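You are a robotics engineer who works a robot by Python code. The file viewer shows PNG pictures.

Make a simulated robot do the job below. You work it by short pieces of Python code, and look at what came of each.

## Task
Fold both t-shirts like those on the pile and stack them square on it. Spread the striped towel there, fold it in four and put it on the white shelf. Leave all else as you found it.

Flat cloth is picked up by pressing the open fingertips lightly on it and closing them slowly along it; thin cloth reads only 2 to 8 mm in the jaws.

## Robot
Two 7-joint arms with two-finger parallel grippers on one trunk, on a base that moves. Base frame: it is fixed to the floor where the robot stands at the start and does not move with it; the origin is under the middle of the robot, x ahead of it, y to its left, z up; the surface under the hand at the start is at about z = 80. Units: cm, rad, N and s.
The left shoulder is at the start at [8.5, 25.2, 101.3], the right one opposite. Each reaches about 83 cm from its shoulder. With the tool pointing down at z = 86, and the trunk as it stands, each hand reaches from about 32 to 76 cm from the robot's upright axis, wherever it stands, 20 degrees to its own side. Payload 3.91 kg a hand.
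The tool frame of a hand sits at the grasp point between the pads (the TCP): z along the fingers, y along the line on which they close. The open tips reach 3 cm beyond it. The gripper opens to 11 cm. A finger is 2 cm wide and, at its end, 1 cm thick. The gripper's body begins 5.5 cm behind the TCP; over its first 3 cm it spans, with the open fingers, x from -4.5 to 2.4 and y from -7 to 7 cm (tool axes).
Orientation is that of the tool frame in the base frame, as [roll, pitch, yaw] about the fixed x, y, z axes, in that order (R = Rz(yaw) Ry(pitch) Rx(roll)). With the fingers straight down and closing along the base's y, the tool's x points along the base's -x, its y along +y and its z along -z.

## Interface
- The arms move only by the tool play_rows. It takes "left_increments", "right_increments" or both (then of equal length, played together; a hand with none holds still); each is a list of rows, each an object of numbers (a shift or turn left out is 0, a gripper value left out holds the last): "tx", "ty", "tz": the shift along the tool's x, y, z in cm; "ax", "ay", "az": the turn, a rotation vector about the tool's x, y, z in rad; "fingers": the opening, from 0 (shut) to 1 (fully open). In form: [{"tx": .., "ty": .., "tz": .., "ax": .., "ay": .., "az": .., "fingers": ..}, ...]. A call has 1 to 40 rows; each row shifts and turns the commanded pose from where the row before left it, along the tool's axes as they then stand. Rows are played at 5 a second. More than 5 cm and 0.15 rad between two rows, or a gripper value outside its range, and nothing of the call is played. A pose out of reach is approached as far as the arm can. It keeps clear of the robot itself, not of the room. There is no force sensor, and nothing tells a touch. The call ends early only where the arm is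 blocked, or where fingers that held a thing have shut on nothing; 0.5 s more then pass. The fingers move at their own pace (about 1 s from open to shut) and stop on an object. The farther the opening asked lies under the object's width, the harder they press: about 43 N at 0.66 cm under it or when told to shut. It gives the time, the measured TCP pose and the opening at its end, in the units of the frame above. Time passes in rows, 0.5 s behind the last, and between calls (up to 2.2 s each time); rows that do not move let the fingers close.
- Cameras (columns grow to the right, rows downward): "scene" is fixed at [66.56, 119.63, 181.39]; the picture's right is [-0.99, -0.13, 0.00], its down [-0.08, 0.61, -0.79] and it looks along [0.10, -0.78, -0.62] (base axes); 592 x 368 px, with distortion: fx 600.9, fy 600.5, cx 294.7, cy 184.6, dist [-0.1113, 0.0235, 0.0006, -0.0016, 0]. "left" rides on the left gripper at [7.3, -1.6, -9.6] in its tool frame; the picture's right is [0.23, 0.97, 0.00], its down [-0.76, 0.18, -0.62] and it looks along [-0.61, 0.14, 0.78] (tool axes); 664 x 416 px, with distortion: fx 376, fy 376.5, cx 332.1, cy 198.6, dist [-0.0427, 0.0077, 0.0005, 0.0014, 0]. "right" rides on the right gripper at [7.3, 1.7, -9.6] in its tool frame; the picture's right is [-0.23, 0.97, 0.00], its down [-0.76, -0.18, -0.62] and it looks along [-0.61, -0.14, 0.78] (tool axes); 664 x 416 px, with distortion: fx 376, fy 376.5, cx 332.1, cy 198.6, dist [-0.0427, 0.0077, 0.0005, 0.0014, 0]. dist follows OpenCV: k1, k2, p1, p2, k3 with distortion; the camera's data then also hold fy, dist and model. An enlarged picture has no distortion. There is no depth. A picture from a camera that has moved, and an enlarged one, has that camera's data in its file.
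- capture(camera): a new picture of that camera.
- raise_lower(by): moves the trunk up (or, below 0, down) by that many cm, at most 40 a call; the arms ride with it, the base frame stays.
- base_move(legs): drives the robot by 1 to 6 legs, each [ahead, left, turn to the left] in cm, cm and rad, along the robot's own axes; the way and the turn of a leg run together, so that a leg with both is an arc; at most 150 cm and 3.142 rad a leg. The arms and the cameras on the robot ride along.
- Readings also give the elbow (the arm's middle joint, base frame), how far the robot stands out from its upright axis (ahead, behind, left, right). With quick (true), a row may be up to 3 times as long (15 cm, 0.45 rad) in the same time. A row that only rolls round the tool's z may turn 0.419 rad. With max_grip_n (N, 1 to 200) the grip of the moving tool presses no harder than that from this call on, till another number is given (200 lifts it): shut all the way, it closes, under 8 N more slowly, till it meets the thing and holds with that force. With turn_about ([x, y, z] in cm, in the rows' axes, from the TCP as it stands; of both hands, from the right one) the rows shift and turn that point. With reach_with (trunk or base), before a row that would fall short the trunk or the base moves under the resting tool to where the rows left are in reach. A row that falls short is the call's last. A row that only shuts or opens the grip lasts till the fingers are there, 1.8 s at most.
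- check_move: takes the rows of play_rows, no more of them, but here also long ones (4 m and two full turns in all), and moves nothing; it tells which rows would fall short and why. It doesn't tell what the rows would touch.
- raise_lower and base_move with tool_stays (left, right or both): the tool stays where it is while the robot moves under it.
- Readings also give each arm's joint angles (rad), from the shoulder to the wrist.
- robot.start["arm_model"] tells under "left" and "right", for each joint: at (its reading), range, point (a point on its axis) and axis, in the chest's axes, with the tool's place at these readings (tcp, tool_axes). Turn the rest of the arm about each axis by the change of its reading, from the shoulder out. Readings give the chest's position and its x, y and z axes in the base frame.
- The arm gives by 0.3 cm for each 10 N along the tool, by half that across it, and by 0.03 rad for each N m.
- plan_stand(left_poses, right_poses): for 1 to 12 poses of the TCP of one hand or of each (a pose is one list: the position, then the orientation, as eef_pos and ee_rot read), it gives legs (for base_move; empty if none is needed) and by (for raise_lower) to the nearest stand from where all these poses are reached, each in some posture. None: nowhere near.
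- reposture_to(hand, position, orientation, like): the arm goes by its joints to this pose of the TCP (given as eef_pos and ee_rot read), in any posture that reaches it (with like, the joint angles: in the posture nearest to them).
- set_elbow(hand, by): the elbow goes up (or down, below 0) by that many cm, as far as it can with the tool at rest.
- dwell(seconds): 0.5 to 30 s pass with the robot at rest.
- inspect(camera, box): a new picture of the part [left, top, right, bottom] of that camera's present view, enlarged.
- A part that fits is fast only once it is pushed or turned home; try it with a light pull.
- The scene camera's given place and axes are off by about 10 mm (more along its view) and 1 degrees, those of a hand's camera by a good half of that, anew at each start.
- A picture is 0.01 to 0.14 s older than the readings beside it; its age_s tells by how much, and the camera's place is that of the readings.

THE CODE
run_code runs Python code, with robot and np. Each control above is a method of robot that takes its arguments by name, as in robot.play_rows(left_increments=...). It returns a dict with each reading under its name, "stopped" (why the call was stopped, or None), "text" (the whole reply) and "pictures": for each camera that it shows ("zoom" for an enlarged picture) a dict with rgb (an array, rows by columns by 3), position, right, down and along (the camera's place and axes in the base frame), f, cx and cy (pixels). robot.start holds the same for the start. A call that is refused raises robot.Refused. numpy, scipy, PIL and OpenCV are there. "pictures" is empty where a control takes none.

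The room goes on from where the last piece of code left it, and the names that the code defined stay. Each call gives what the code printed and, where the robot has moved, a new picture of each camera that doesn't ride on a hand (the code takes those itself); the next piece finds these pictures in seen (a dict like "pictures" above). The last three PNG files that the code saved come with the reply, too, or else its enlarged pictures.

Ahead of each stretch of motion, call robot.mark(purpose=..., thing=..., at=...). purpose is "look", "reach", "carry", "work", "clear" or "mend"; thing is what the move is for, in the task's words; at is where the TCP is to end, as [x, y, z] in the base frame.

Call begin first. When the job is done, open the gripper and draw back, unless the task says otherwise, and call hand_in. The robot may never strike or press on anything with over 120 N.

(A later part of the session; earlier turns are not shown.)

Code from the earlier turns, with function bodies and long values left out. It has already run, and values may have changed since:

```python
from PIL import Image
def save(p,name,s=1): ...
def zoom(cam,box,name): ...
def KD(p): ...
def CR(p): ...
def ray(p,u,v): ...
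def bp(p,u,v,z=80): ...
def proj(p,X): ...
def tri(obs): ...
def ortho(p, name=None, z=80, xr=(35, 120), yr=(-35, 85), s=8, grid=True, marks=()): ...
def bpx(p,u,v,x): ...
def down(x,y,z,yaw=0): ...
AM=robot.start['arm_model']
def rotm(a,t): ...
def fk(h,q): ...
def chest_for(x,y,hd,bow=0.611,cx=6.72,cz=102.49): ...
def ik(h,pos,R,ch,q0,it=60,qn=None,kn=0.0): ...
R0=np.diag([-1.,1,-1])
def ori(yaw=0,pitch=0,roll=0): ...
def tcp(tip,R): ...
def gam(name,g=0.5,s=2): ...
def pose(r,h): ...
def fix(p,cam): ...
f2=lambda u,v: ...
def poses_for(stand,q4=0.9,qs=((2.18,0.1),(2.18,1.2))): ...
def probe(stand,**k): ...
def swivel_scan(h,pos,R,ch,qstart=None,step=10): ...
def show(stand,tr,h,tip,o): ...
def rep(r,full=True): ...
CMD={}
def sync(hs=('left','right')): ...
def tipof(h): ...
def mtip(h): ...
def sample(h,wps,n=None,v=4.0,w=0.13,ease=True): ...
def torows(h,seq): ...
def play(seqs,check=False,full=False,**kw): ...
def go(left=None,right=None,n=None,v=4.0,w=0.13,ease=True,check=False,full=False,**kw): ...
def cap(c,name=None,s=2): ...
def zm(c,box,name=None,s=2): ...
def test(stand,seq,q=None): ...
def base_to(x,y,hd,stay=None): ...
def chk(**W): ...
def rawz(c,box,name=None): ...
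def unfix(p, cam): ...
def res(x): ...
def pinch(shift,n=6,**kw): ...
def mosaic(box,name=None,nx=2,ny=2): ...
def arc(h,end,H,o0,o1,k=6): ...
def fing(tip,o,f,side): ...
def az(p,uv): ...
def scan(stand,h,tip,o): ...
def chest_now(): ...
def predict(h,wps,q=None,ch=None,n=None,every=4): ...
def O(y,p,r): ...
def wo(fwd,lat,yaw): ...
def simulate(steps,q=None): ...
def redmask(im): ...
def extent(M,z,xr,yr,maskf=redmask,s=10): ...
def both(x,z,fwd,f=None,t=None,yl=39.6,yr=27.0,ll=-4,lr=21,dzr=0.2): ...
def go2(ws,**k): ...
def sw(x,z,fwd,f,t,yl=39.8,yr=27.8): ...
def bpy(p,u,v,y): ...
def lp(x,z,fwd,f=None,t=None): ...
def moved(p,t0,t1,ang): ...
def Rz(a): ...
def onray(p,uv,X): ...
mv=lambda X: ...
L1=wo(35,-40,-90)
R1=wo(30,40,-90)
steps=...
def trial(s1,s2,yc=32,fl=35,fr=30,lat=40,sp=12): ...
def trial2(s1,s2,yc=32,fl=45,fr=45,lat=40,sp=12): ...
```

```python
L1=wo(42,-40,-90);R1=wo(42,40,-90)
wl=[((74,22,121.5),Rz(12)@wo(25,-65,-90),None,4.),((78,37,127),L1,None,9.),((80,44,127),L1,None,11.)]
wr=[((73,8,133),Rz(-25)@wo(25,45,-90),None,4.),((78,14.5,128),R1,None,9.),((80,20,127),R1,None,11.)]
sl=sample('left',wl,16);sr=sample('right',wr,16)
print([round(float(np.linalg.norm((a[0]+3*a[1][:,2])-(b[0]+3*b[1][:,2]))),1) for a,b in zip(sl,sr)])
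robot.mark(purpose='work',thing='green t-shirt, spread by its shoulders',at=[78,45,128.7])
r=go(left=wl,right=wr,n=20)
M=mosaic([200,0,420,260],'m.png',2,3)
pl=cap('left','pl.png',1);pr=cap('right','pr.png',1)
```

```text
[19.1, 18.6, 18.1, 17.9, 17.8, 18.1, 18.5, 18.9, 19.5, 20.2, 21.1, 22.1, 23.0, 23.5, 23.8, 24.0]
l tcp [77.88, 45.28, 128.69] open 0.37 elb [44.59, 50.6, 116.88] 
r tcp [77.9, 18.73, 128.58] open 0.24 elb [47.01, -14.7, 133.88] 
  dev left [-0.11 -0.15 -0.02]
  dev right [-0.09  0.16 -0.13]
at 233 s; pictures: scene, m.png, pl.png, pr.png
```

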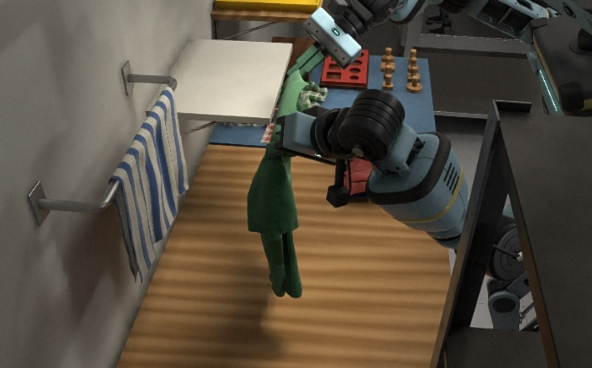

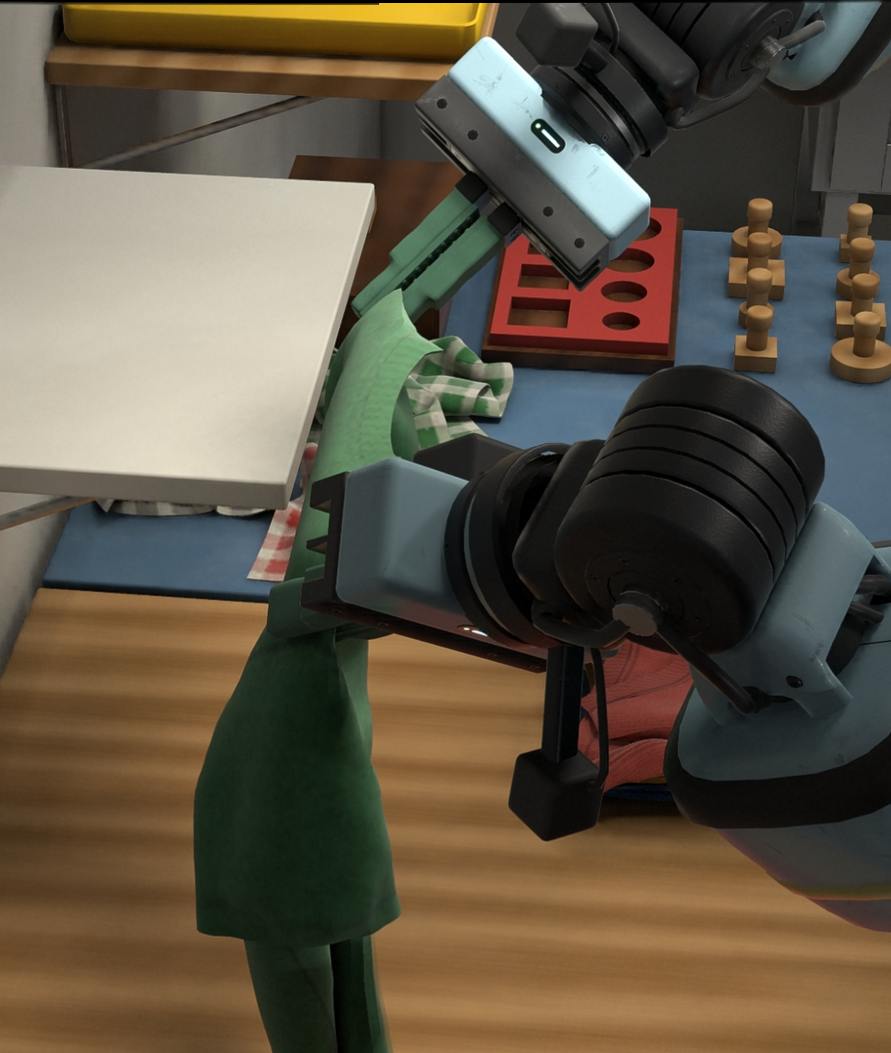

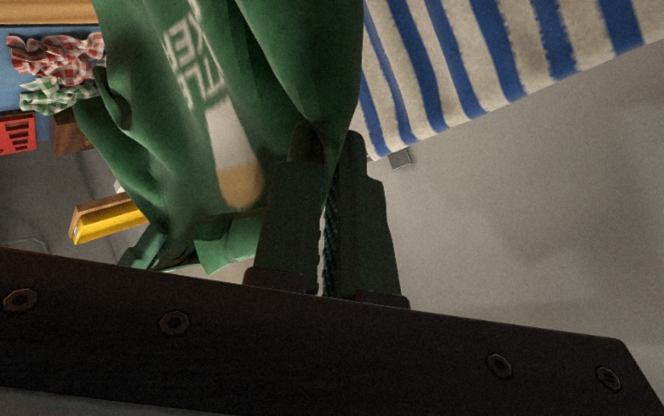

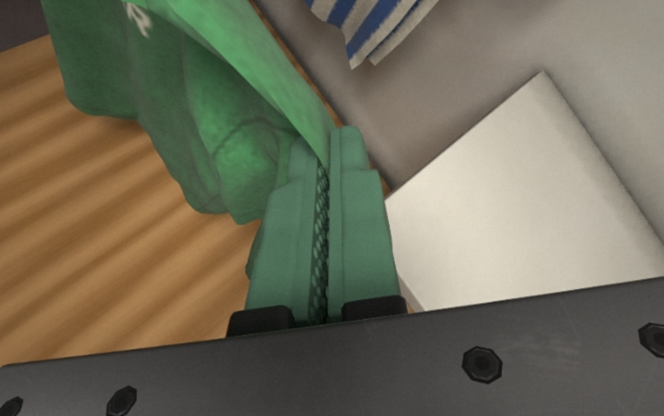

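```python
Z=zm('scene',[230,200,330,320],'z.png',2);gam('z.png',0.6,1)
pl=cap('left','pl.png',2);gam('pl.png',0.6,1);pr=cap('right','pr.png',2)
print(Z['rgb'].shape)
```

```text
(373, 592, 3)
at 233 s; pictures: z.png, pl.png, pr.png
```

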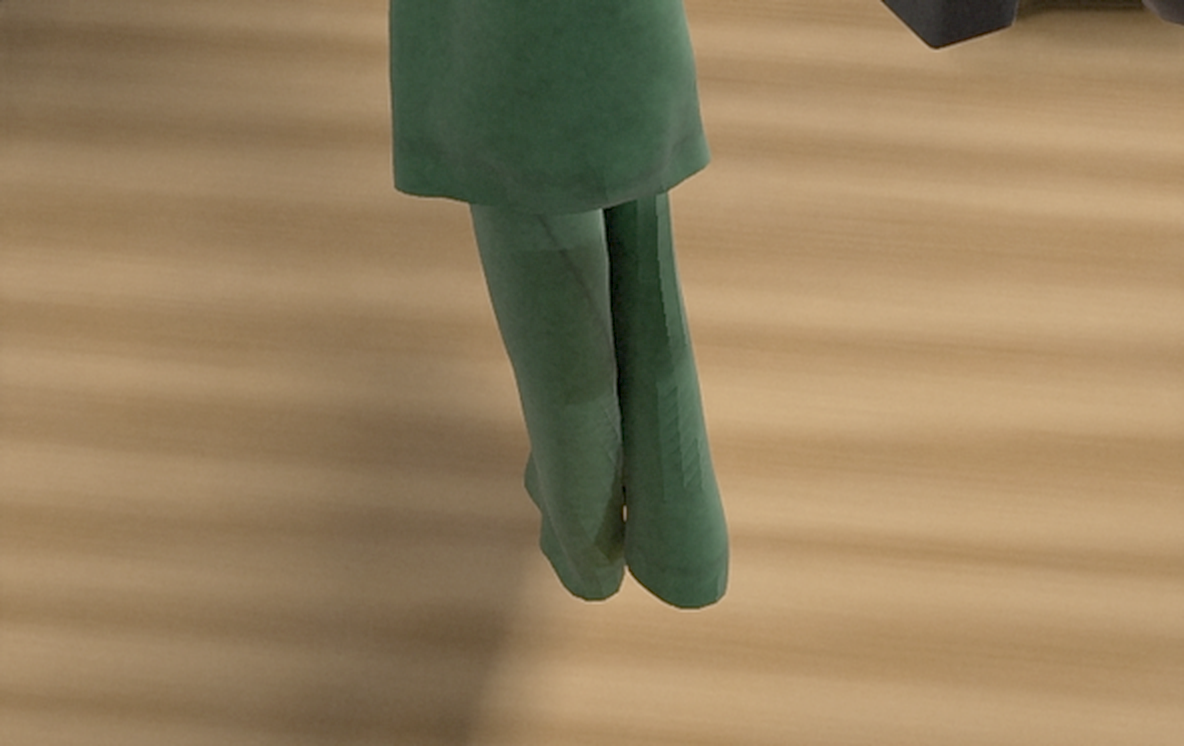

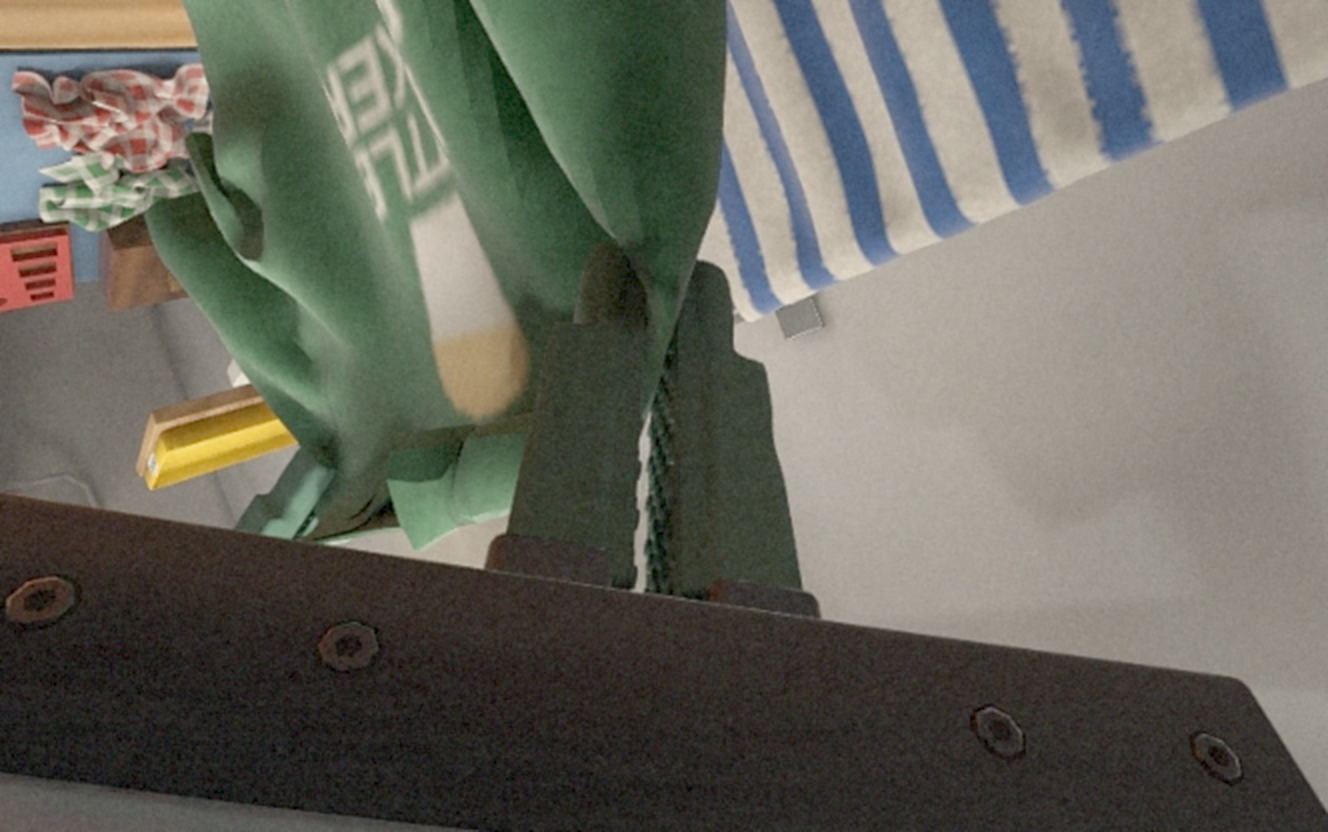

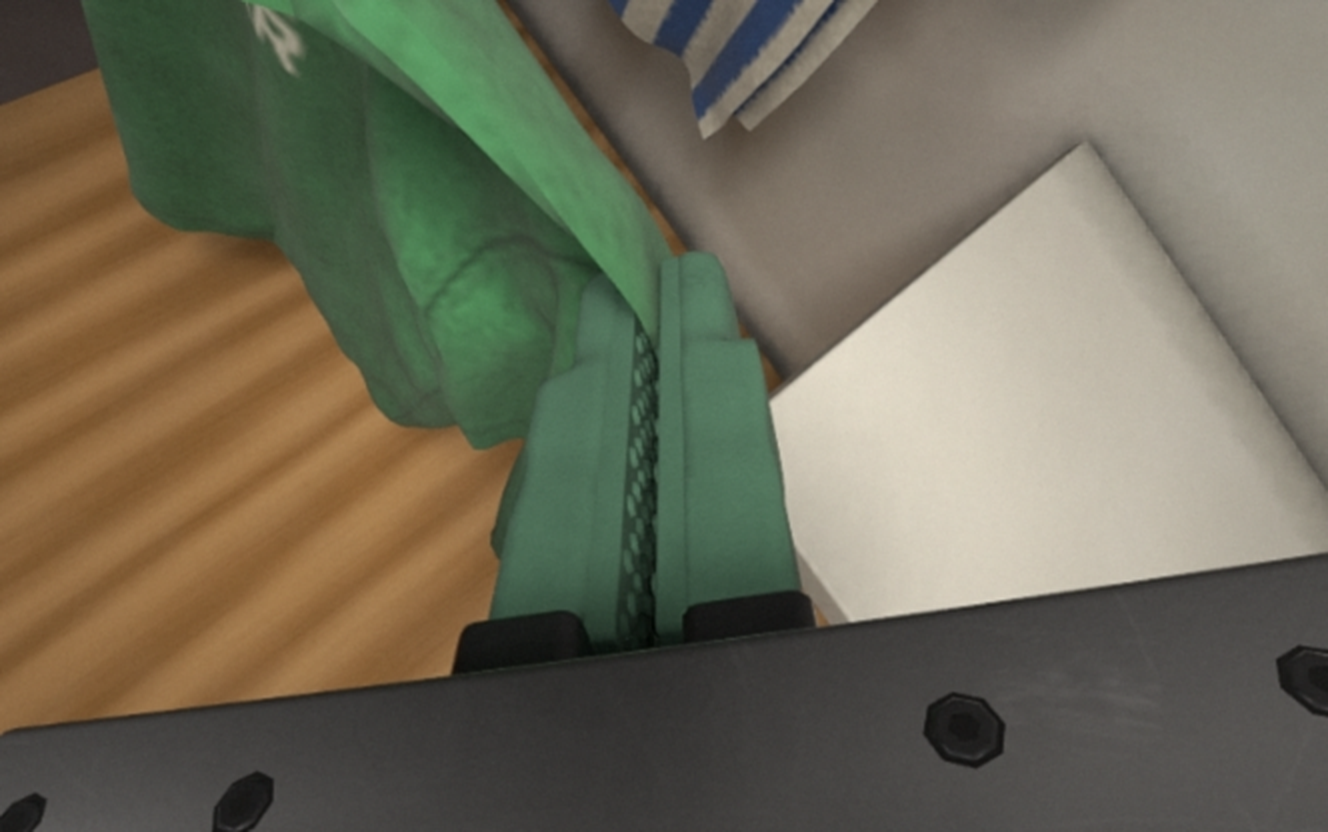

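```python
for uv in [(690,605),(598,600),(628,568)]:
    for y in (42,45,47): print(uv,bpy(Z,*f2(*uv),y).round(1))
print(tri([(Z,*f2(695,606)),(pr,*f2(160,222))]))
for uv in [(395,188),(710,160),(560,213)]: print(bpy(Z,*f2(*uv),49).round(1))
```

```text
(690, 605) [76.2 42.  90.7]
(690, 605) [75.8 45.  94.2]
(690, 605) [75.6 47.  96.5]
(598, 600) [79.1 42.  90.5]
(598, 600) [78.6 45.  94. ]
(598, 600) [78.3 47.  96.3]
(628, 568) [78.1 42.  92.1]
(628, 568) [77.7 45.  95.6]
(628, 568) [77.4 47.  97.9]
(array([75.55, 43.44, 92.32]), [0.2880003534172718, 0.28800035341728597])
[ 83.2  49.  114.2]
[ 74.9  49.  116.2]
[ 78.8  49.  113.8]
at 233 s; pictures: none, as the robot has not moved
```

```python
def wo2(f,lat,yaw=-90): return rotm([0,1,0],-np.radians(f))@rotm([1,0,0],np.radians(lat))@rotm([0,0,1],np.radians(yaw))@R0
yl,yr_=43.9,20.2
P=[(83.5,121,40,36,2.),(82.5,115.5,40,36,3.5),(71,103.5,42,34,7.5),(58,91,46,30,12.),(50,84.5,50,28,15.),(46.2,82.3,52,26,17.)]
wl=[((x,yl,z),wo2(f,-la),None,t) for x,z,f,la,t in P];wr=[((x,yr_,z),wo2(f,la),None,t) for x,z,f,la,t in P]
predict('left',wl,n=24,every=3);predict('right',wr,n=24,every=3)
for h,w in(('left',wl),('right',wr)):
    tp,R=np.array(w[-1][0]),w[-1][1];c=tp-3*R[:,2]
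    print(h,'cam',c+R@np.array([7.3,-1.6 if h=='left' else 1.7,-9.6]),'body',[ (c+R@np.array([a,b,-5.5])).round(1) for a in(-4.5,2.4) for b in (-7,)])
```

```text
l 2 tip [ 83.  44. 122.] elb [ 46.  48. 119.] wr [ 71.  56. 136.] q [ 1.82  0.58 -0.31  0.79  1.22 -1.62 -1.67] 
l 5 tip [ 82.  44. 115.] elb [ 45.  50. 114.] wr [ 71.  57. 129.] q [ 1.61  0.62 -0.27  0.93  1.28 -1.59 -1.77] 
l 8 tip [ 76.  44. 108.] elb [ 38.  53. 105.] wr [ 64.  56. 121.] q [ 1.19  0.75 -0.12  1.39  1.37 -1.51 -1.65] 
l 11 tip [ 68.  44. 101.] elb [ 28.  56. 100.] wr [ 56.  56. 114.] q [ 0.7   0.84  0.1   1.75  1.41 -1.36 -1.62] 
l 14 tip [61. 44. 93.] elb [18. 55. 96.] wr [ 47.  55. 107.] q [ 0.26  0.77  0.33  1.97  1.37 -1.22 -1.71] 
l 17 tip [54. 44. 88.] elb [10. 51. 94.] wr [ 40.  55. 101.] q [-0.05  0.61  0.47  2.08  1.35 -1.11 -1.9 ] 
l 20 tip [49. 44. 84.] elb [ 4. 48. 94.] wr [34. 54. 96.] q [-0.23  0.47  0.54  2.12  1.37 -1.03 -2.1 ] 
l 23 tip [46. 44. 82.] elb [ 1. 45. 94.] wr [31. 54. 94.] q [-0.32  0.39  0.57  2.14  1.39 -0.98 -2.22] 
r 2 tip [ 83.  20. 122.] elb [ 49. -12. 129.] wr [ 71.   8. 136.] q [ 2.21 -0.13 -1.57  0.68 -1.38  0.85 -0.87] 
r 5 tip [ 82.  20. 115.] elb [ 50. -15. 126.] wr [ 71.   7. 129.] q [ 2.12 -0.04 -1.63  0.87 -1.45  0.74 -0.87] 
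r 8 tip [ 76.  20. 108.] elb [ 50. -19. 127.] wr [ 64.   8. 121.] q [ 2.16  0.08 -1.86  1.33 -1.82  0.57 -0.29] 
r 11 tip [ 68.  20. 101.] elb [ 50. -21. 124.] wr [ 56.   8. 114.] q [ 2.08  0.12 -1.92  1.67 -2.38  0.71  0.27] 
r 14 tip [61. 20. 93.] elb [ 51. -20. 118.] wr [ 47.   9. 107.] q [ 1.91  0.09 -1.96  1.86 -2.72  0.97  0.5 ] 
r 17 tip [54. 20. 88.] elb [ 48.  -8. 124.] wr [ 40.  10. 101.] q [ 2.14 -0.28 -2.37  1.94 -2.84  1.08  1.17] 
r 19 tip [50. 20. 85.] elb [ 47.  -5. 122.] wr [36. 10. 97.] q [ 2.06 -0.38 -2.42  1.95 -2.84  1.23  1.23] ERR 0.6
r 20 tip [49. 20. 84.] elb [ 48.  -5. 120.] wr [34. 10. 97.] q [ 2.   -0.38 -2.41  1.95 -2.84  1.3   1.19] ERR 1.1
r 21 tip [48. 20. 83.] elb [ 47.  -5. 118.] wr [33. 10. 96.] q [ 1.95 -0.38 -2.41  1.94 -2.84  1.35  1.16] ERR 1.6
r 22 tip [47. 20. 83.] elb [ 47.  -5. 117.] wr [32. 10. 95.] q [ 1.91 -0.38 -2.4   1.94 -2.84  1.4   1.14] ERR 2.1
r 23 tip [46. 20. 82.] elb [ 47.  -5. 116.] wr [31. 10. 95.] q [ 1.87 -0.38 -2.4   1.94 -2.84  1.44  1.12] ERR 2.5
left cam [38.81 55.98 86.04] body [array([34.3, 43.6, 82.7]), array([36.7, 49.8, 80.8])]
right cam [35.8  21.24 92.58] body [array([37.4, 12.4, 80.3]), array([35. , 18.6, 82.1])]
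at 233 s; pictures: none, as the robot has not moved
```

```python
for fr,lr in [(35,26),(35,36),(42,36),(30,30)]:
    PR=[(83.5,121,38,38,2.),(82.5,115.5,36,38,3.5),(71,103.5,fr,36,7.5),(58,91,fr,lr,12.),(50,84.5,fr,lr,15.),(46.2,82.3,fr,lr,17.)]
    wr=[((x,yr_,z),wo2(f,la),None,t) for x,z,f,la,t in PR];print(fr,lr)
    predict('right',wr,n=24,every=12)
```

```text
35 26
r 11 tip [ 68.  20. 101.] elb [ 50. -21. 125.] wr [ 58.   8. 116.] q [ 2.11  0.12 -1.91  1.6  -2.1   0.63  0.11] 
r 23 tip [46. 20. 82.] elb [ 49. -14. 111.] wr [35. 11. 99.] q [ 1.7  -0.09 -2.11  1.96 -2.79  1.24  0.76] 
35 36
r 11 tip [ 68.  20. 101.] elb [ 50. -21. 124.] wr [ 58.   7. 115.] q [ 2.09  0.14 -1.91  1.61 -2.11  0.6   0.09] 
r 19 tip [50. 20. 85.] elb [ 49. -21. 108.] wr [ 41.   7. 100.] q [ 1.61  0.13 -1.94  1.96 -2.84  1.01  0.51] ERR 1.3
r 20 tip [49. 20. 84.] elb [ 50. -18. 114.] wr [40.  7. 99.] q [ 1.8   0.04 -2.15  1.98 -2.84  0.97  0.78] ERR 4.7
r 21 tip [48. 20. 83.] elb [ 50. -17. 115.] wr [39.  7. 98.] q [ 1.82  0.01 -2.2   1.98 -2.84  1.    0.86] ERR 6.0
r 22 tip [47. 20. 83.] elb [ 50. -14. 118.] wr [38.  7. 98.] q [ 1.93 -0.11 -2.32  1.99 -2.84  0.99  1.06] ERR 6.9
r 23 tip [46. 20. 82.] elb [ 50. -11. 119.] wr [37.  7. 98.] q [ 1.98 -0.18 -2.37  2.   -2.84  1.    1.17] ERR 7.2
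42 36
r 11 tip [ 68.  20. 101.] elb [ 50. -22. 123.] wr [ 56.   7. 114.] q [ 2.05  0.15 -1.9   1.67 -2.38  0.66  0.23] 
r 16 tip [56. 20. 89.] elb [ 49. -22. 110.] wr [ 44.   7. 103.] q [ 1.65  0.17 -1.85  1.92 -2.84  0.99  0.37] ERR 0.6
r 17 tip [54. 20. 88.] elb [ 50. -20. 116.] wr [ 43.   6. 101.] q [ 1.86  0.09 -2.1   1.95 -2.84  0.95  0.69] ERR 4.6
r 18 tip [52. 20. 86.] elb [ 51. -17. 118.] wr [ 42.   7. 100.] q [ 1.93 -0.   -2.22  1.96 -2.84  0.99  0.87] ERR 6.8
r 19 tip [50. 20. 85.] elb [ 50. -13. 119.] wr [40.  7. 99.] q [ 1.98 -0.12 -2.3   1.97 -2.84  1.09  1.02] ERR 7.7
r 20 tip [49. 20. 84.] elb [ 46.  -6. 129.] wr [ 42.   6. 101.] q [ 2.31 -0.38 -2.55  1.98 -2.84  0.98  1.7 ] ERR 17.1
r 21 tip [48. 20. 83.] elb [ 47.  -6. 128.] wr [ 41.   6. 100.] q [ 2.27 -0.38 -2.55  1.99 -2.84  1.02  1.69] ERR 17.4
r 22 tip [47. 20. 83.] elb [ 47.  -6. 127.] wr [40.  6. 99.] q [ 2.24 -0.38 -2.55  1.99 -2.84  1.05  1.67] ERR 17.7
r 23 tip [46. 20. 82.] elb [ 47.  -6. 126.] wr [39.  6. 99.] q [ 2.22 -0.38 -2.55  2.   -2.84  1.07  1.67] ERR 17.9
30 30
r 11 tip [ 68.  20. 101.] elb [ 50. -21. 125.] wr [ 59.   8. 116.] q [ 2.1   0.12 -1.9   1.55 -1.9   0.61 -0.04] 
r 23 tip [46. 20. 82.] elb [ 49. -17. 110.] wr [37.  9. 99.] q [ 1.68 -0.01 -2.07  1.98 -2.79  1.12  0.71]
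at 233 s; pictures: none, as the robot has not moved
```

```python
PL=[(83.5,121,40,36,2.),(82.5,115.5,40,36,3.5),(71,103.5,40,34,7.5),(58,91,40,30,12.),(50,84.3,40,26,15.),(46.5,81.9,40,24,17.)]
PR=[(83.5,121,38,38,2.),(82.5,115.5,36,38,3.5),(71,103.5,33,34,7.5),(58,91,33,28,12.),(50,84.3,33,25,15.),(46.5,81.9,33,23,17.)]
wl=[((x,yl,z),wo2(f,-la),None,t) for x,z,f,la,t in PL];wr=[((x,yr_,z),wo2(f,la),None,t) for x,z,f,la,t in PR]
predict('left',wl,n=26,every=13);predict('right',wr,n=26,every=13)
robot.mark(purpose='work',thing='green t-shirt, lay it face down on the table',at=[44.7,45.1,84])
r=go(left=wl,right=wr,n=26,full=True)
M=mosaic([220,130,470,320],'m.png',3,3)
o=ortho(M,'o.png',z=80.5,xr=(36,96),yr=(-2,66),s=14)
```

```text
l 12 tip [ 68.  44. 101.] elb [ 29.  56. 100.] wr [ 56.  56. 115.] q [ 0.74  0.84  0.07  1.72  1.41 -1.4  -1.59] 
l 25 tip [47. 44. 82.] elb [ 3. 49. 95.] wr [34. 53. 97.] q [-0.28  0.52  0.52  2.18  1.22 -1.09 -1.88] 
r 12 tip [ 68.  20. 101.] elb [ 50. -20. 125.] wr [ 58.   8. 116.] q [ 2.12  0.1  -1.92  1.58 -2.01  0.64  0.06] 
r 25 tip [47. 20. 82.] elb [ 49. -13. 111.] wr [35. 12. 99.] q [ 1.72 -0.11 -2.1   1.93 -2.7   1.24  0.75] 
l tcp [44.66, 45.05, 84.08] open 0.37 elb [3.09, 47.89, 94.7] q [-0.265, 0.48, 0.527, 2.182, 1.204, -1.133, -1.892]
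r tcp [44.89, 19.09, 84.24] open 0.24 elb [48.81, -13.51, 110.7] q [1.684, -0.101, -2.082, 1.927, -2.712, 1.253, 0.719]
t 238.2 base [12.75, 5.63, -0.009] chest [15.41, 5.91, 120.43] [0.9401, -0.0061, -0.3408] out [43.0, 28.0, 54.0, 31.0] [-45.4, 6.1]
  dev left [-0.08 -0.07  0.08]
  dev right [-0.11  0.06  0.02]
at 239 s; pictures: scene, m.png, o.png
```

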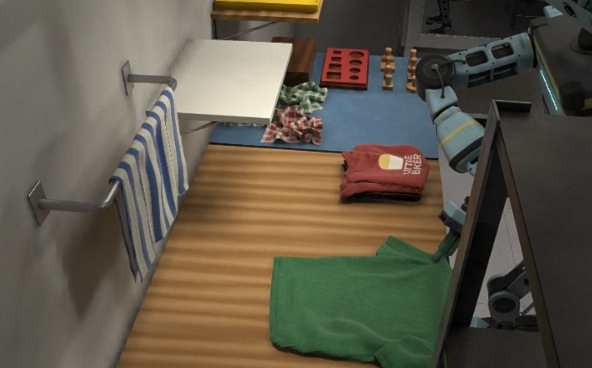

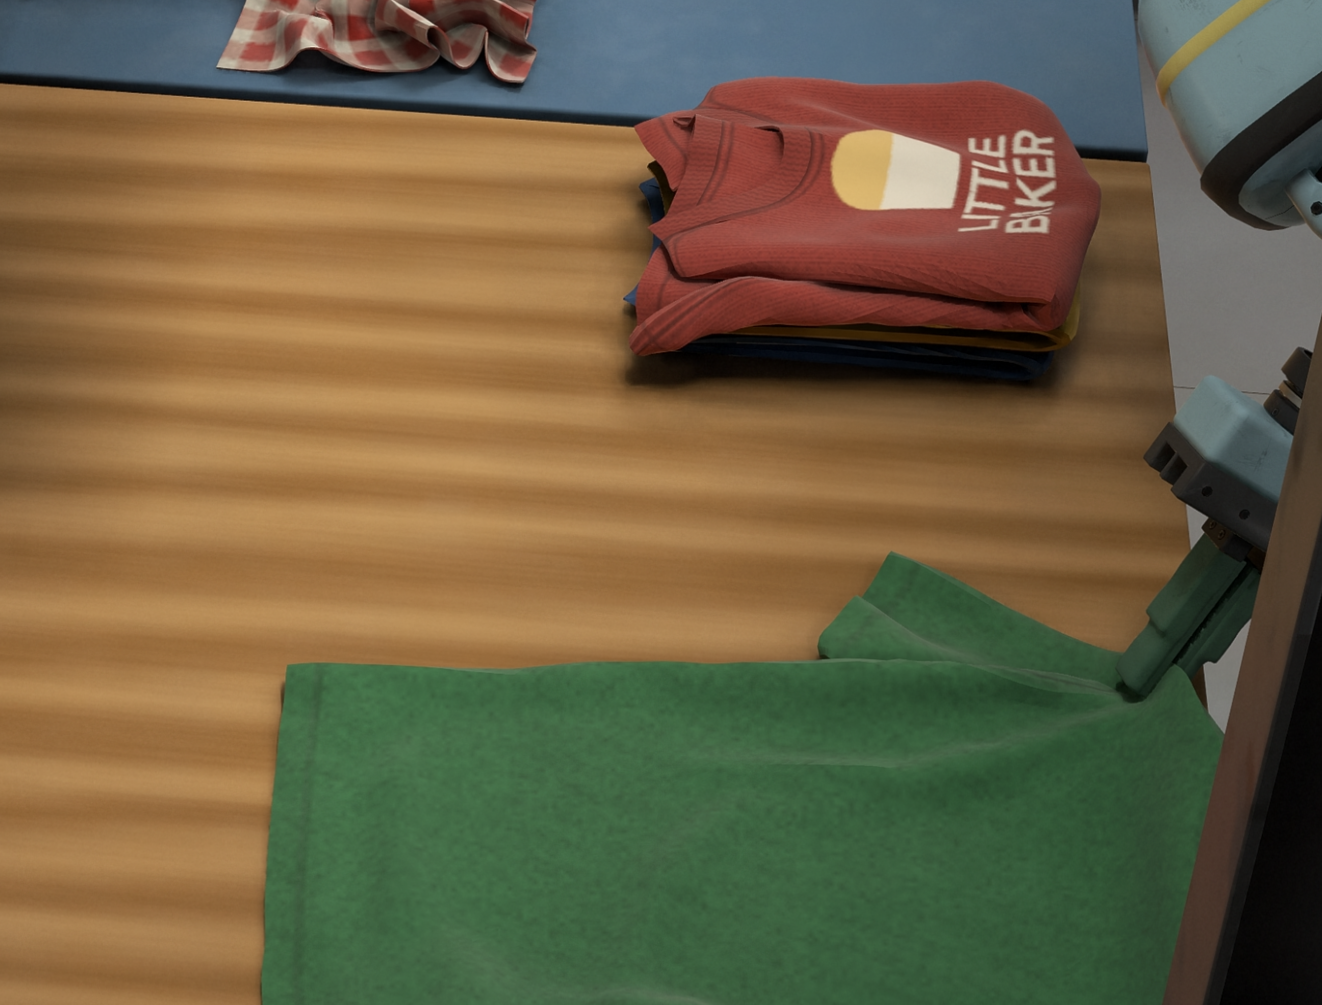

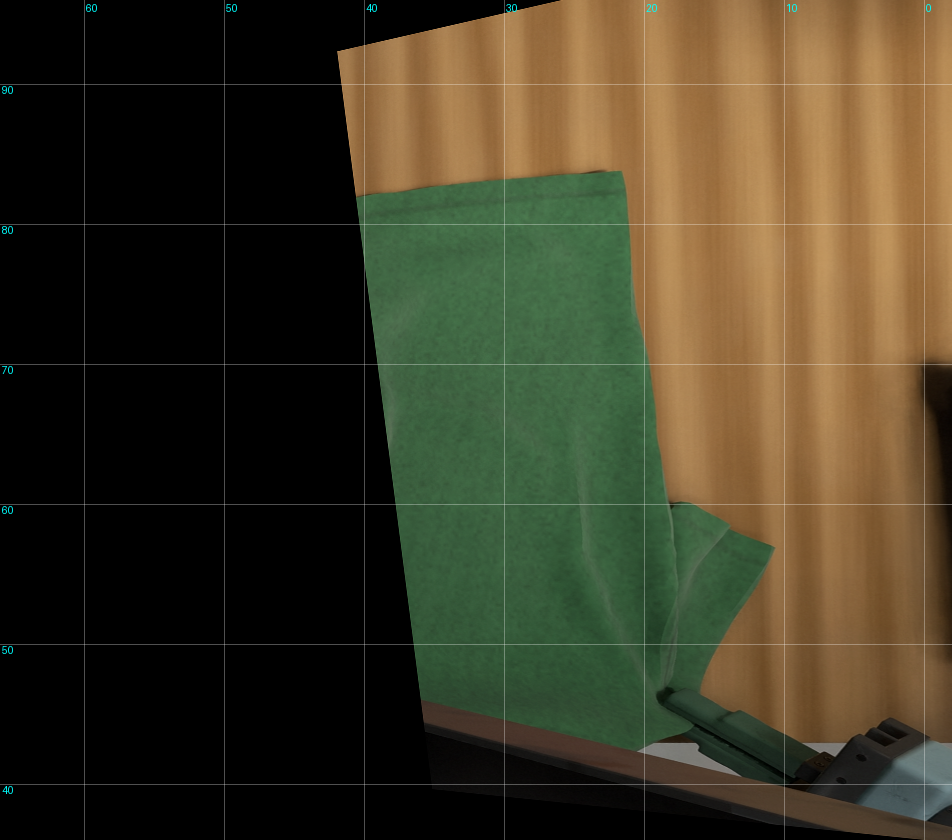

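```python
M=mosaic([255,220,475,368],'m.png',3,3)
o=ortho(M,'o.png',z=80.5,xr=(36,92),yr=(2,62),s=16)
pl=cap('left');pr=cap('right')
Image.fromarray(np.hstack([pl['rgb'],pr['rgb']])).save('h.png');gam('h.png',0.7,1)
```

```text
at 239 s; pictures: m.png, o.png, h.png
```

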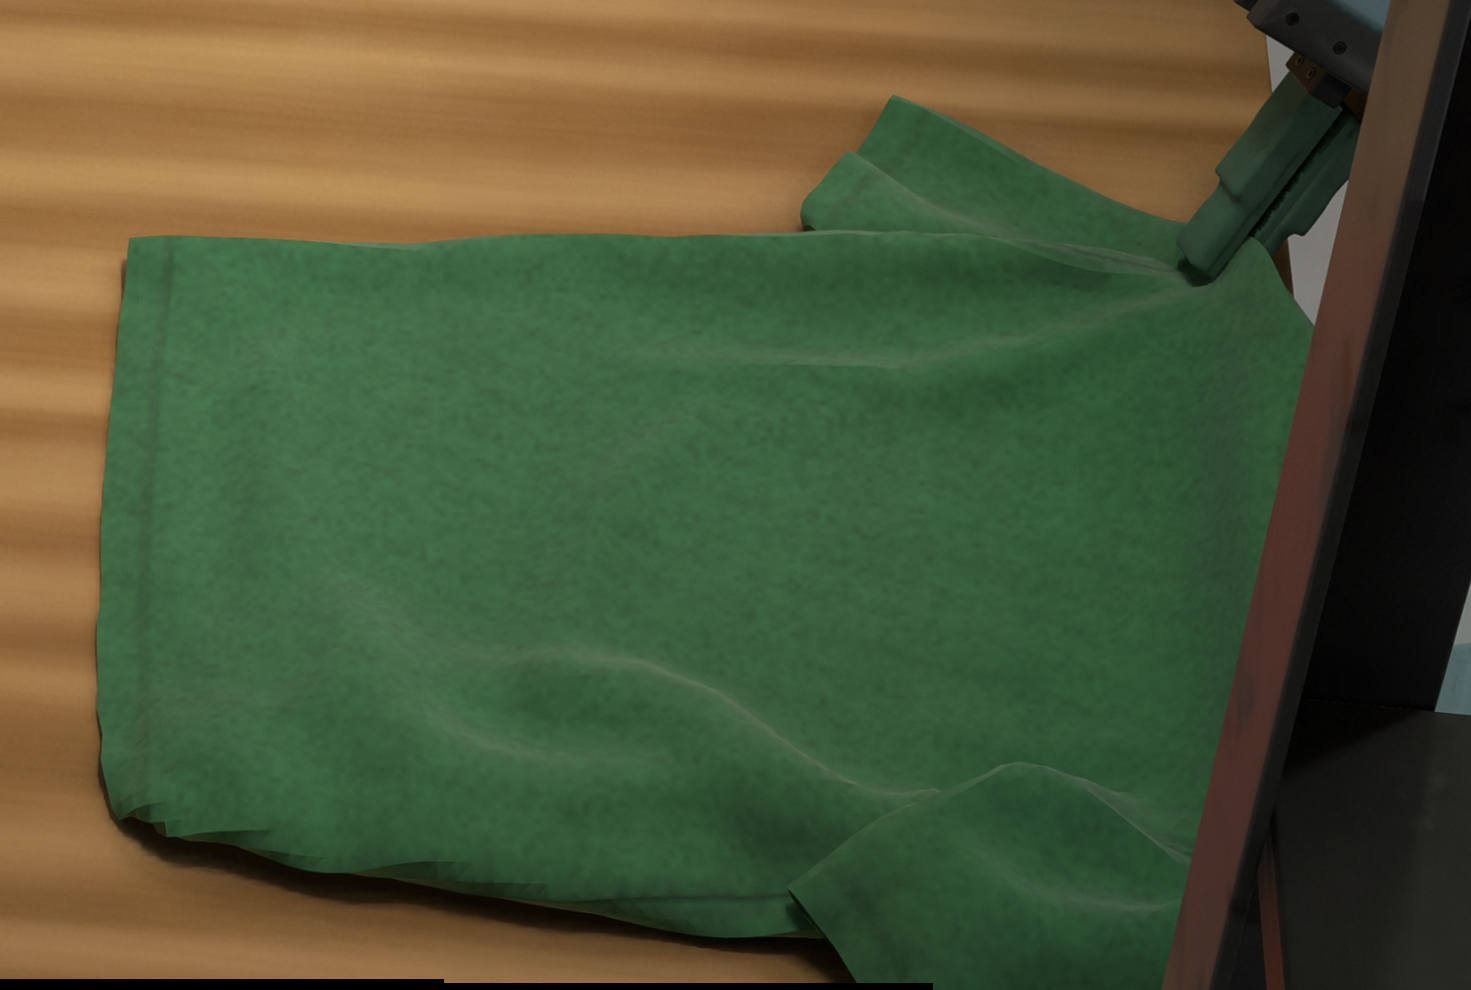

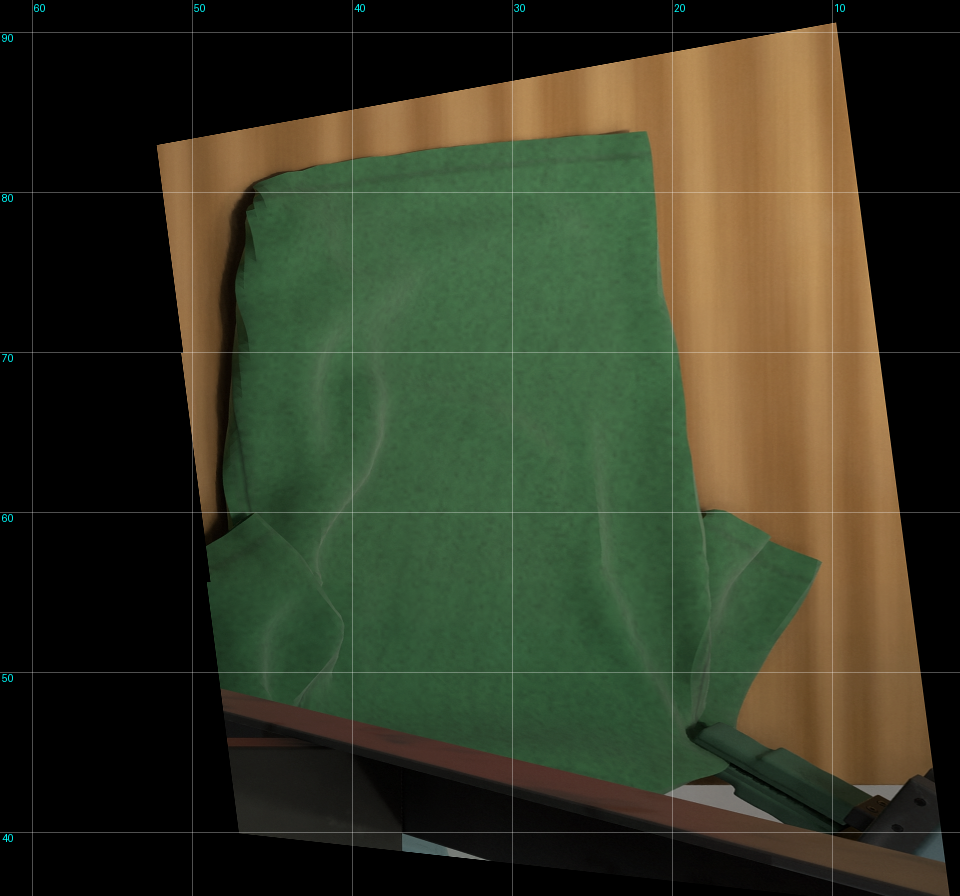

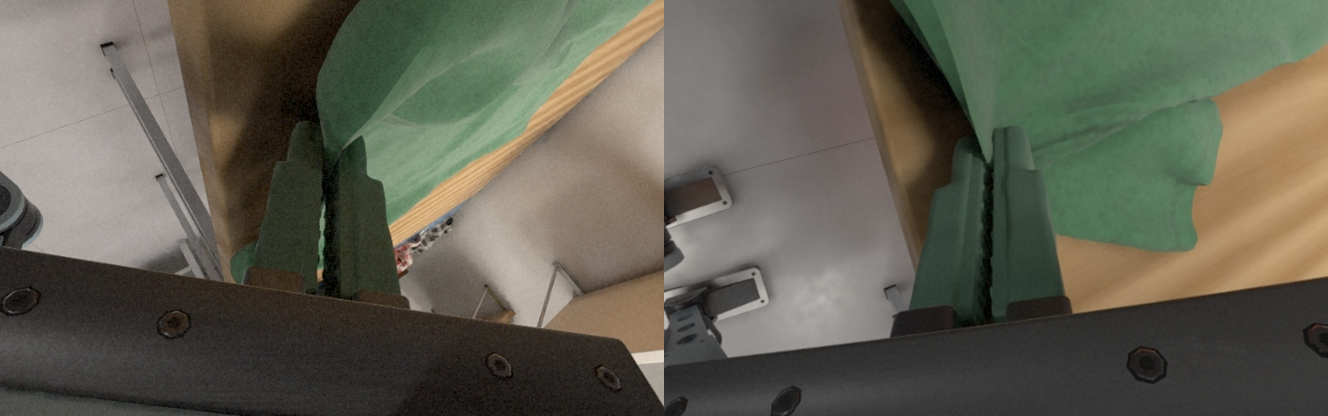

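```python
def rel(h,f=.3,back=4.5):
    R=CMD[h][1];t=tipof(h)
    a=t+f*5.5*R[:,1]*np.sign(R[2,1])
    return [(a,R,f,4.),(a-back*R[:,2]+np.array([-0.8,0,0]),R,f,7.)]
wl=rel('left')+[((50,48,93),ori(-55,18,0),.32,13.)]
wr=rel('right')+[((52,16,93),wo(15,8,-110),.32,13.)]
predict('left',wl,n=16);predict('right',wr,n=16)
```

```text
l 3 tip [48. 44. 82.] elb [ 4. 49. 94.] wr [35. 53. 98.] q [-0.22  0.51  0.51  2.16  1.2  -1.14 -1.87] 
l 7 tip [45. 45. 86.] elb [ 2. 49. 96.] wr [ 32.  54. 101.] q [-0.33  0.5   0.66  2.25  1.3  -1.19 -1.88] 
l 11 tip [46. 47. 90.] elb [ 8. 55. 99.] wr [ 37.  53. 109.] q [-0.19  0.75  0.65  2.31  1.23 -1.5  -1.12] 
l 15 tip [50. 48. 93.] elb [ 18.  61. 104.] wr [ 46.  54. 114.] q [ 0.17  1.06  0.35  2.11  1.37 -1.67 -0.58] 
r 3 tip [48. 20. 82.] elb [ 49. -14. 111.] wr [37. 12. 99.] q [ 1.71 -0.09 -2.07  1.91 -2.69  1.22  0.69] 
r 7 tip [45. 19. 86.] elb [ 49. -15. 113.] wr [ 34.  10. 103.] q [ 1.75 -0.07 -2.03  2.07 -2.66  1.33  0.73] 
r 11 tip [47. 17. 90.] elb [ 50. -16. 115.] wr [ 38.  12. 109.] q [ 1.8  -0.01 -1.82  2.04 -2.28  1.41  0.74] 
r 15 tip [52. 16. 93.] elb [ 50. -17. 117.] wr [ 46.  13. 114.] q [ 1.84  0.03 -1.67  1.83 -1.97  1.43  0.63]
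at 239 s; pictures: none, as the robot has not moved
```

```python
wl=rel('left')+[((50,47,90),wo(38,-8,-75),.32,12.)]
wr=rel('right')+[((53,16,91),wo(15,8,-110),.32,12.)]
predict('left',wl,n=15,every=5)
robot.mark(purpose='clear',thing='green t-shirt, shoulders',at=[48,47.3,92.3])
r=go(left=wl,right=wr,n=15)
M=mosaic([255,220,475,368],'m.png',3,3)
pl=cap('left','pl.png');pr=cap('right','pr.png');gam('pl.png',.7,1)
```

```text
l 4 tip [48. 44. 83.] elb [ 5. 49. 94.] wr [35. 53. 98.] q [-0.22  0.51  0.51  2.17  1.2  -1.15 -1.86] 
l 9 tip [45. 46. 87.] elb [ 2. 49. 96.] wr [ 31.  53. 103.] q [-0.33  0.5   0.7   2.32  1.22 -1.22 -1.69] 
l 14 tip [50. 47. 90.] elb [ 8. 51. 94.] wr [ 36.  49. 107.] q [-0.1   0.59  0.54  2.39  0.86 -1.39 -1.12] 
l tcp [48.02, 47.21, 92.44] open 3.59 elb [8.49, 50.61, 94.09] 
r tcp [52.24, 15.59, 93.89] open 3.61 elb [50.3, -17.5, 115.81] 
  dev left [-0.13 -0.12  0.1 ]
at 242 s; pictures: scene, m.png, pr.png, pl.png
```

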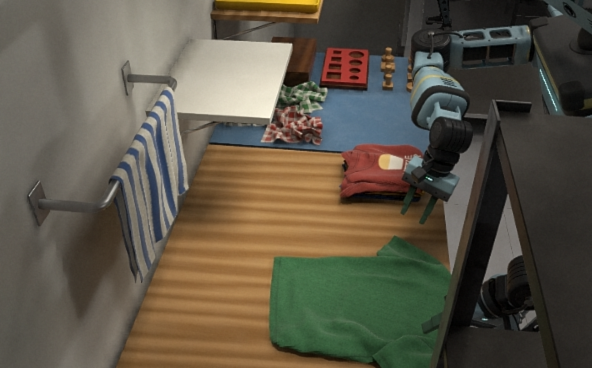

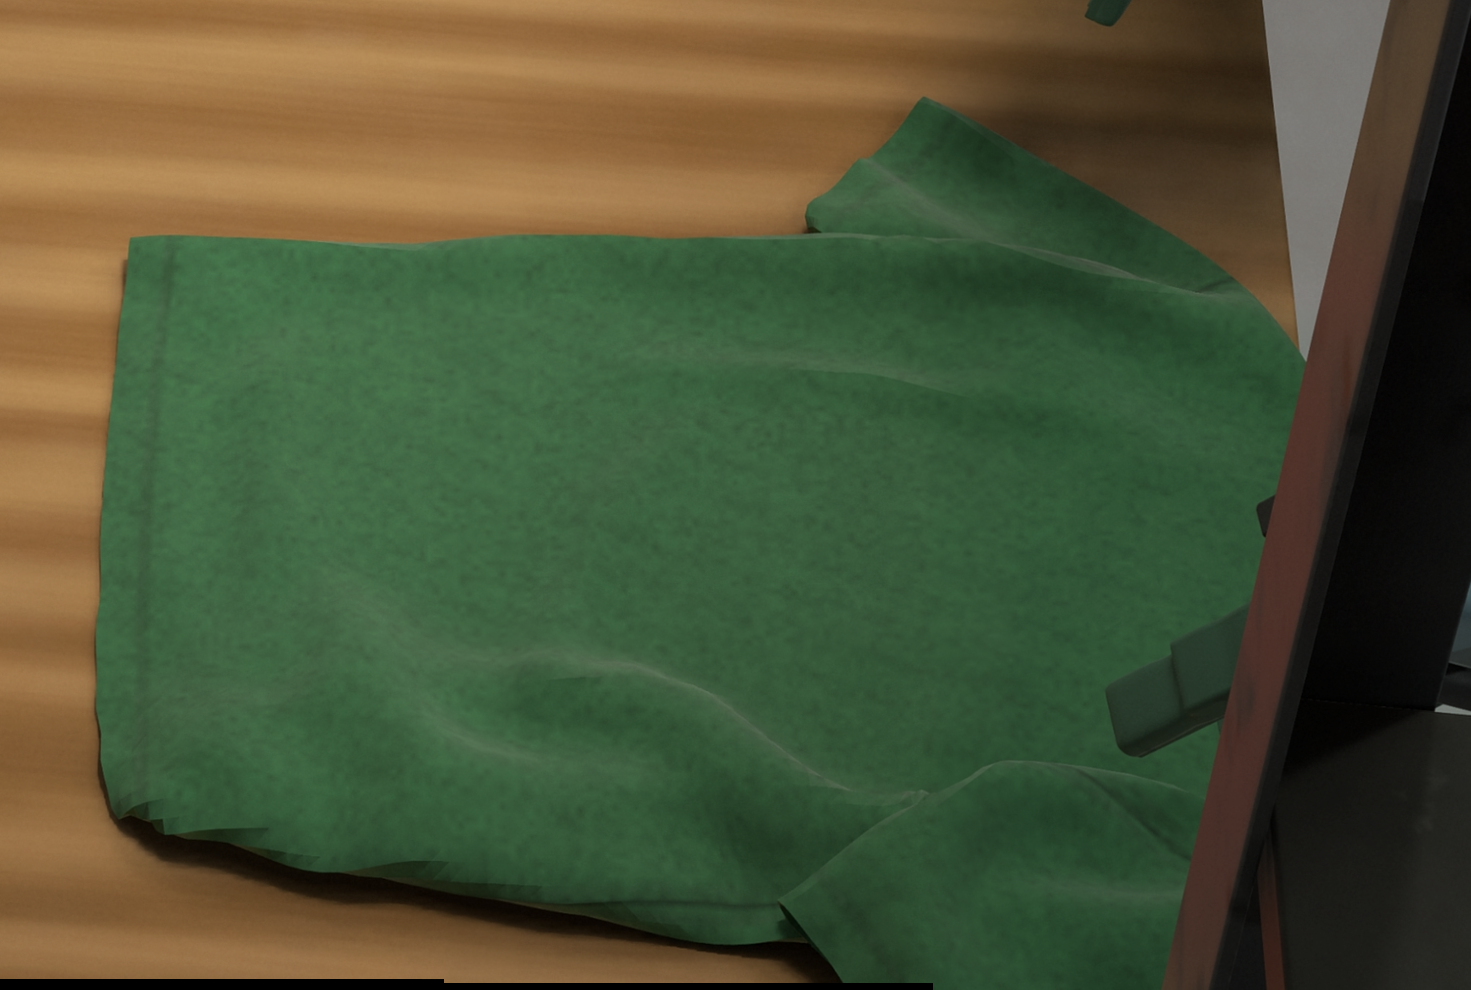

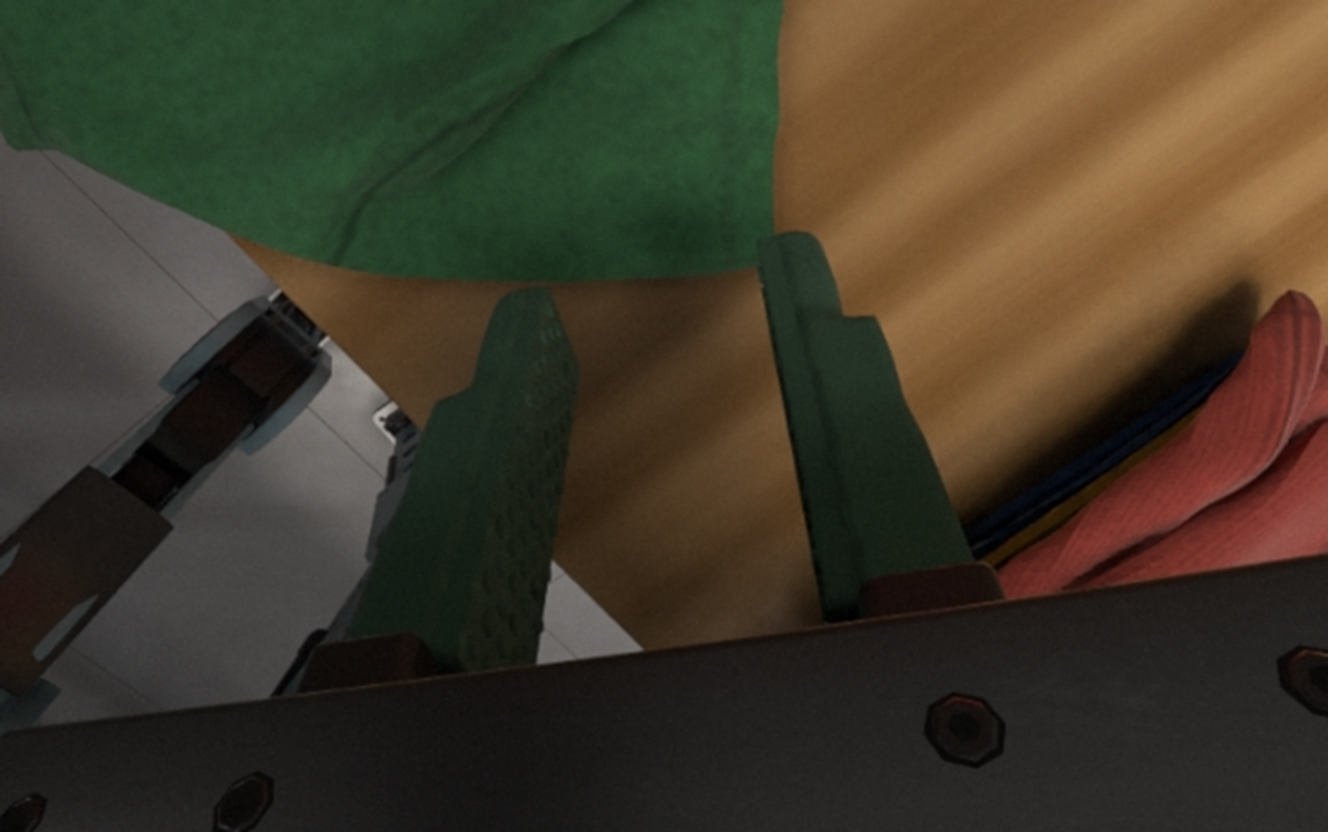

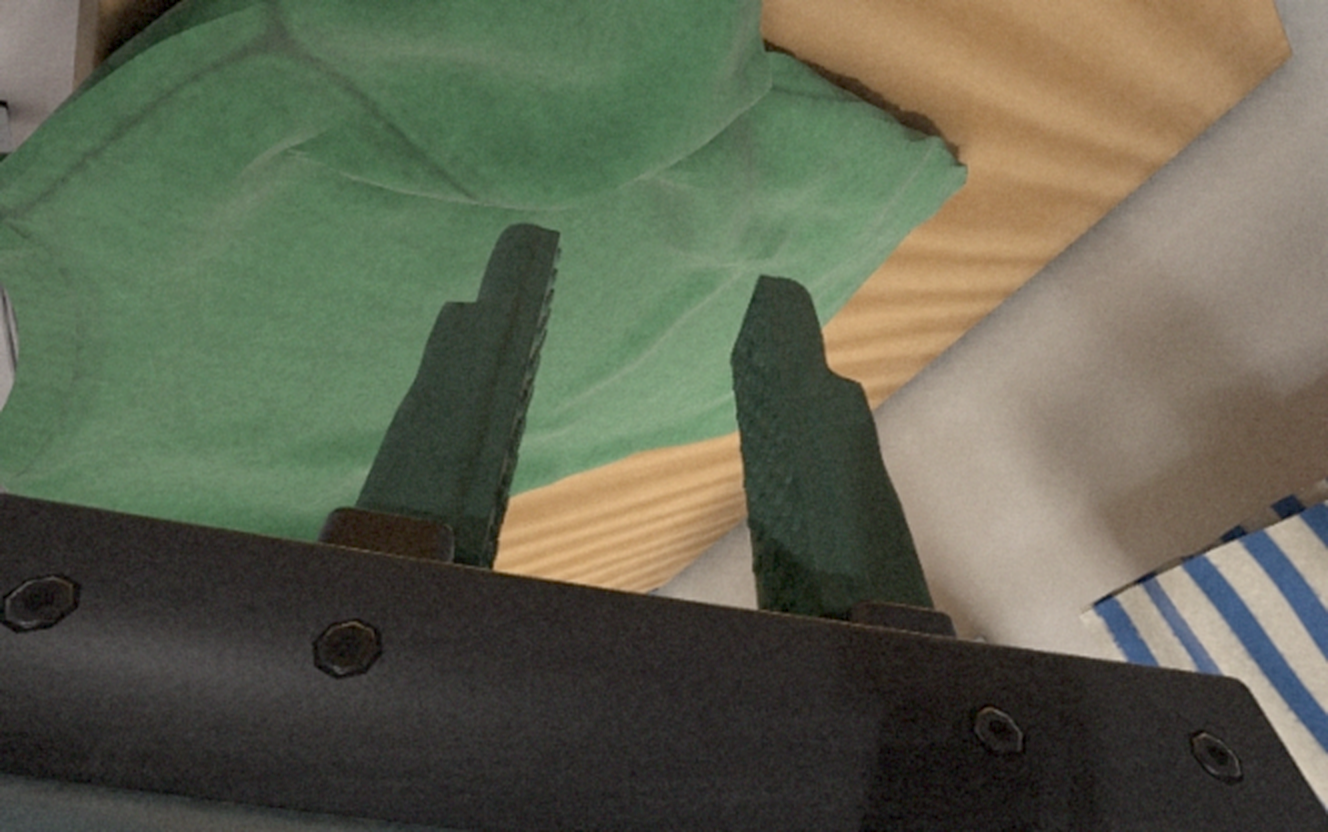

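```python
a=ortho(pl,'a.png',z=81.3,xr=(36,66),yr=(28,60),s=16)
b=ortho(pr,'b.png',z=80.7,xr=(36,66),yr=(2,34),s=16)
Image.fromarray(np.hstack([np.array(Image.open('a.png')),np.array(Image.open('b.png'))])).save('h.png');gam('h.png',.7,1)
o=ortho(M,'o.png',z=80.7,xr=(36,92),yr=(2,62),s=16)
print('left cuff near corner',tri([(M,779,902),(pl,*f2(770,85))]))
print('left armhole fold',tri([(M,1075,767),(pl,*f2(478,203))]))
print('hem left',tri([(M,120,818),(pl,*f2(966,168))]))
print('right cuff top',bp(M,924,97,80.5),'right shoulder pt',tri([(M,1230,280),(pr,*f2(330,263))]))
print('right cuff low',bp(M,808,210,80.8),'hem right',bp(M,130,238,80.5))
Image.open('o.png').save('o.png');Image.open('h.png').save('h.png')
```

```text
left cuff near corner (array([60.31, 47.58, 81.72]), [0.051427954041557894, 0.051427954041567844])
left armhole fold (array([51.55, 42.06, 82.51]), [0.02181972986940102, 0.021819729869413447])
hem left (array([80.3 , 46.33, 80.6 ]), [0.06987407746010954, 0.06987407746012549])
right cuff top [55.76 10.68 80.5 ] right shoulder pt (array([45.37, 19.97, 81.76]), [0.028094274321471137, 0.028094274321464604])
right cuff low [59.93 17.45 80.8 ] hem right [83.79 21.65 80.5 ]
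at 242 s; pictures: b.png, o.png, h.png
```

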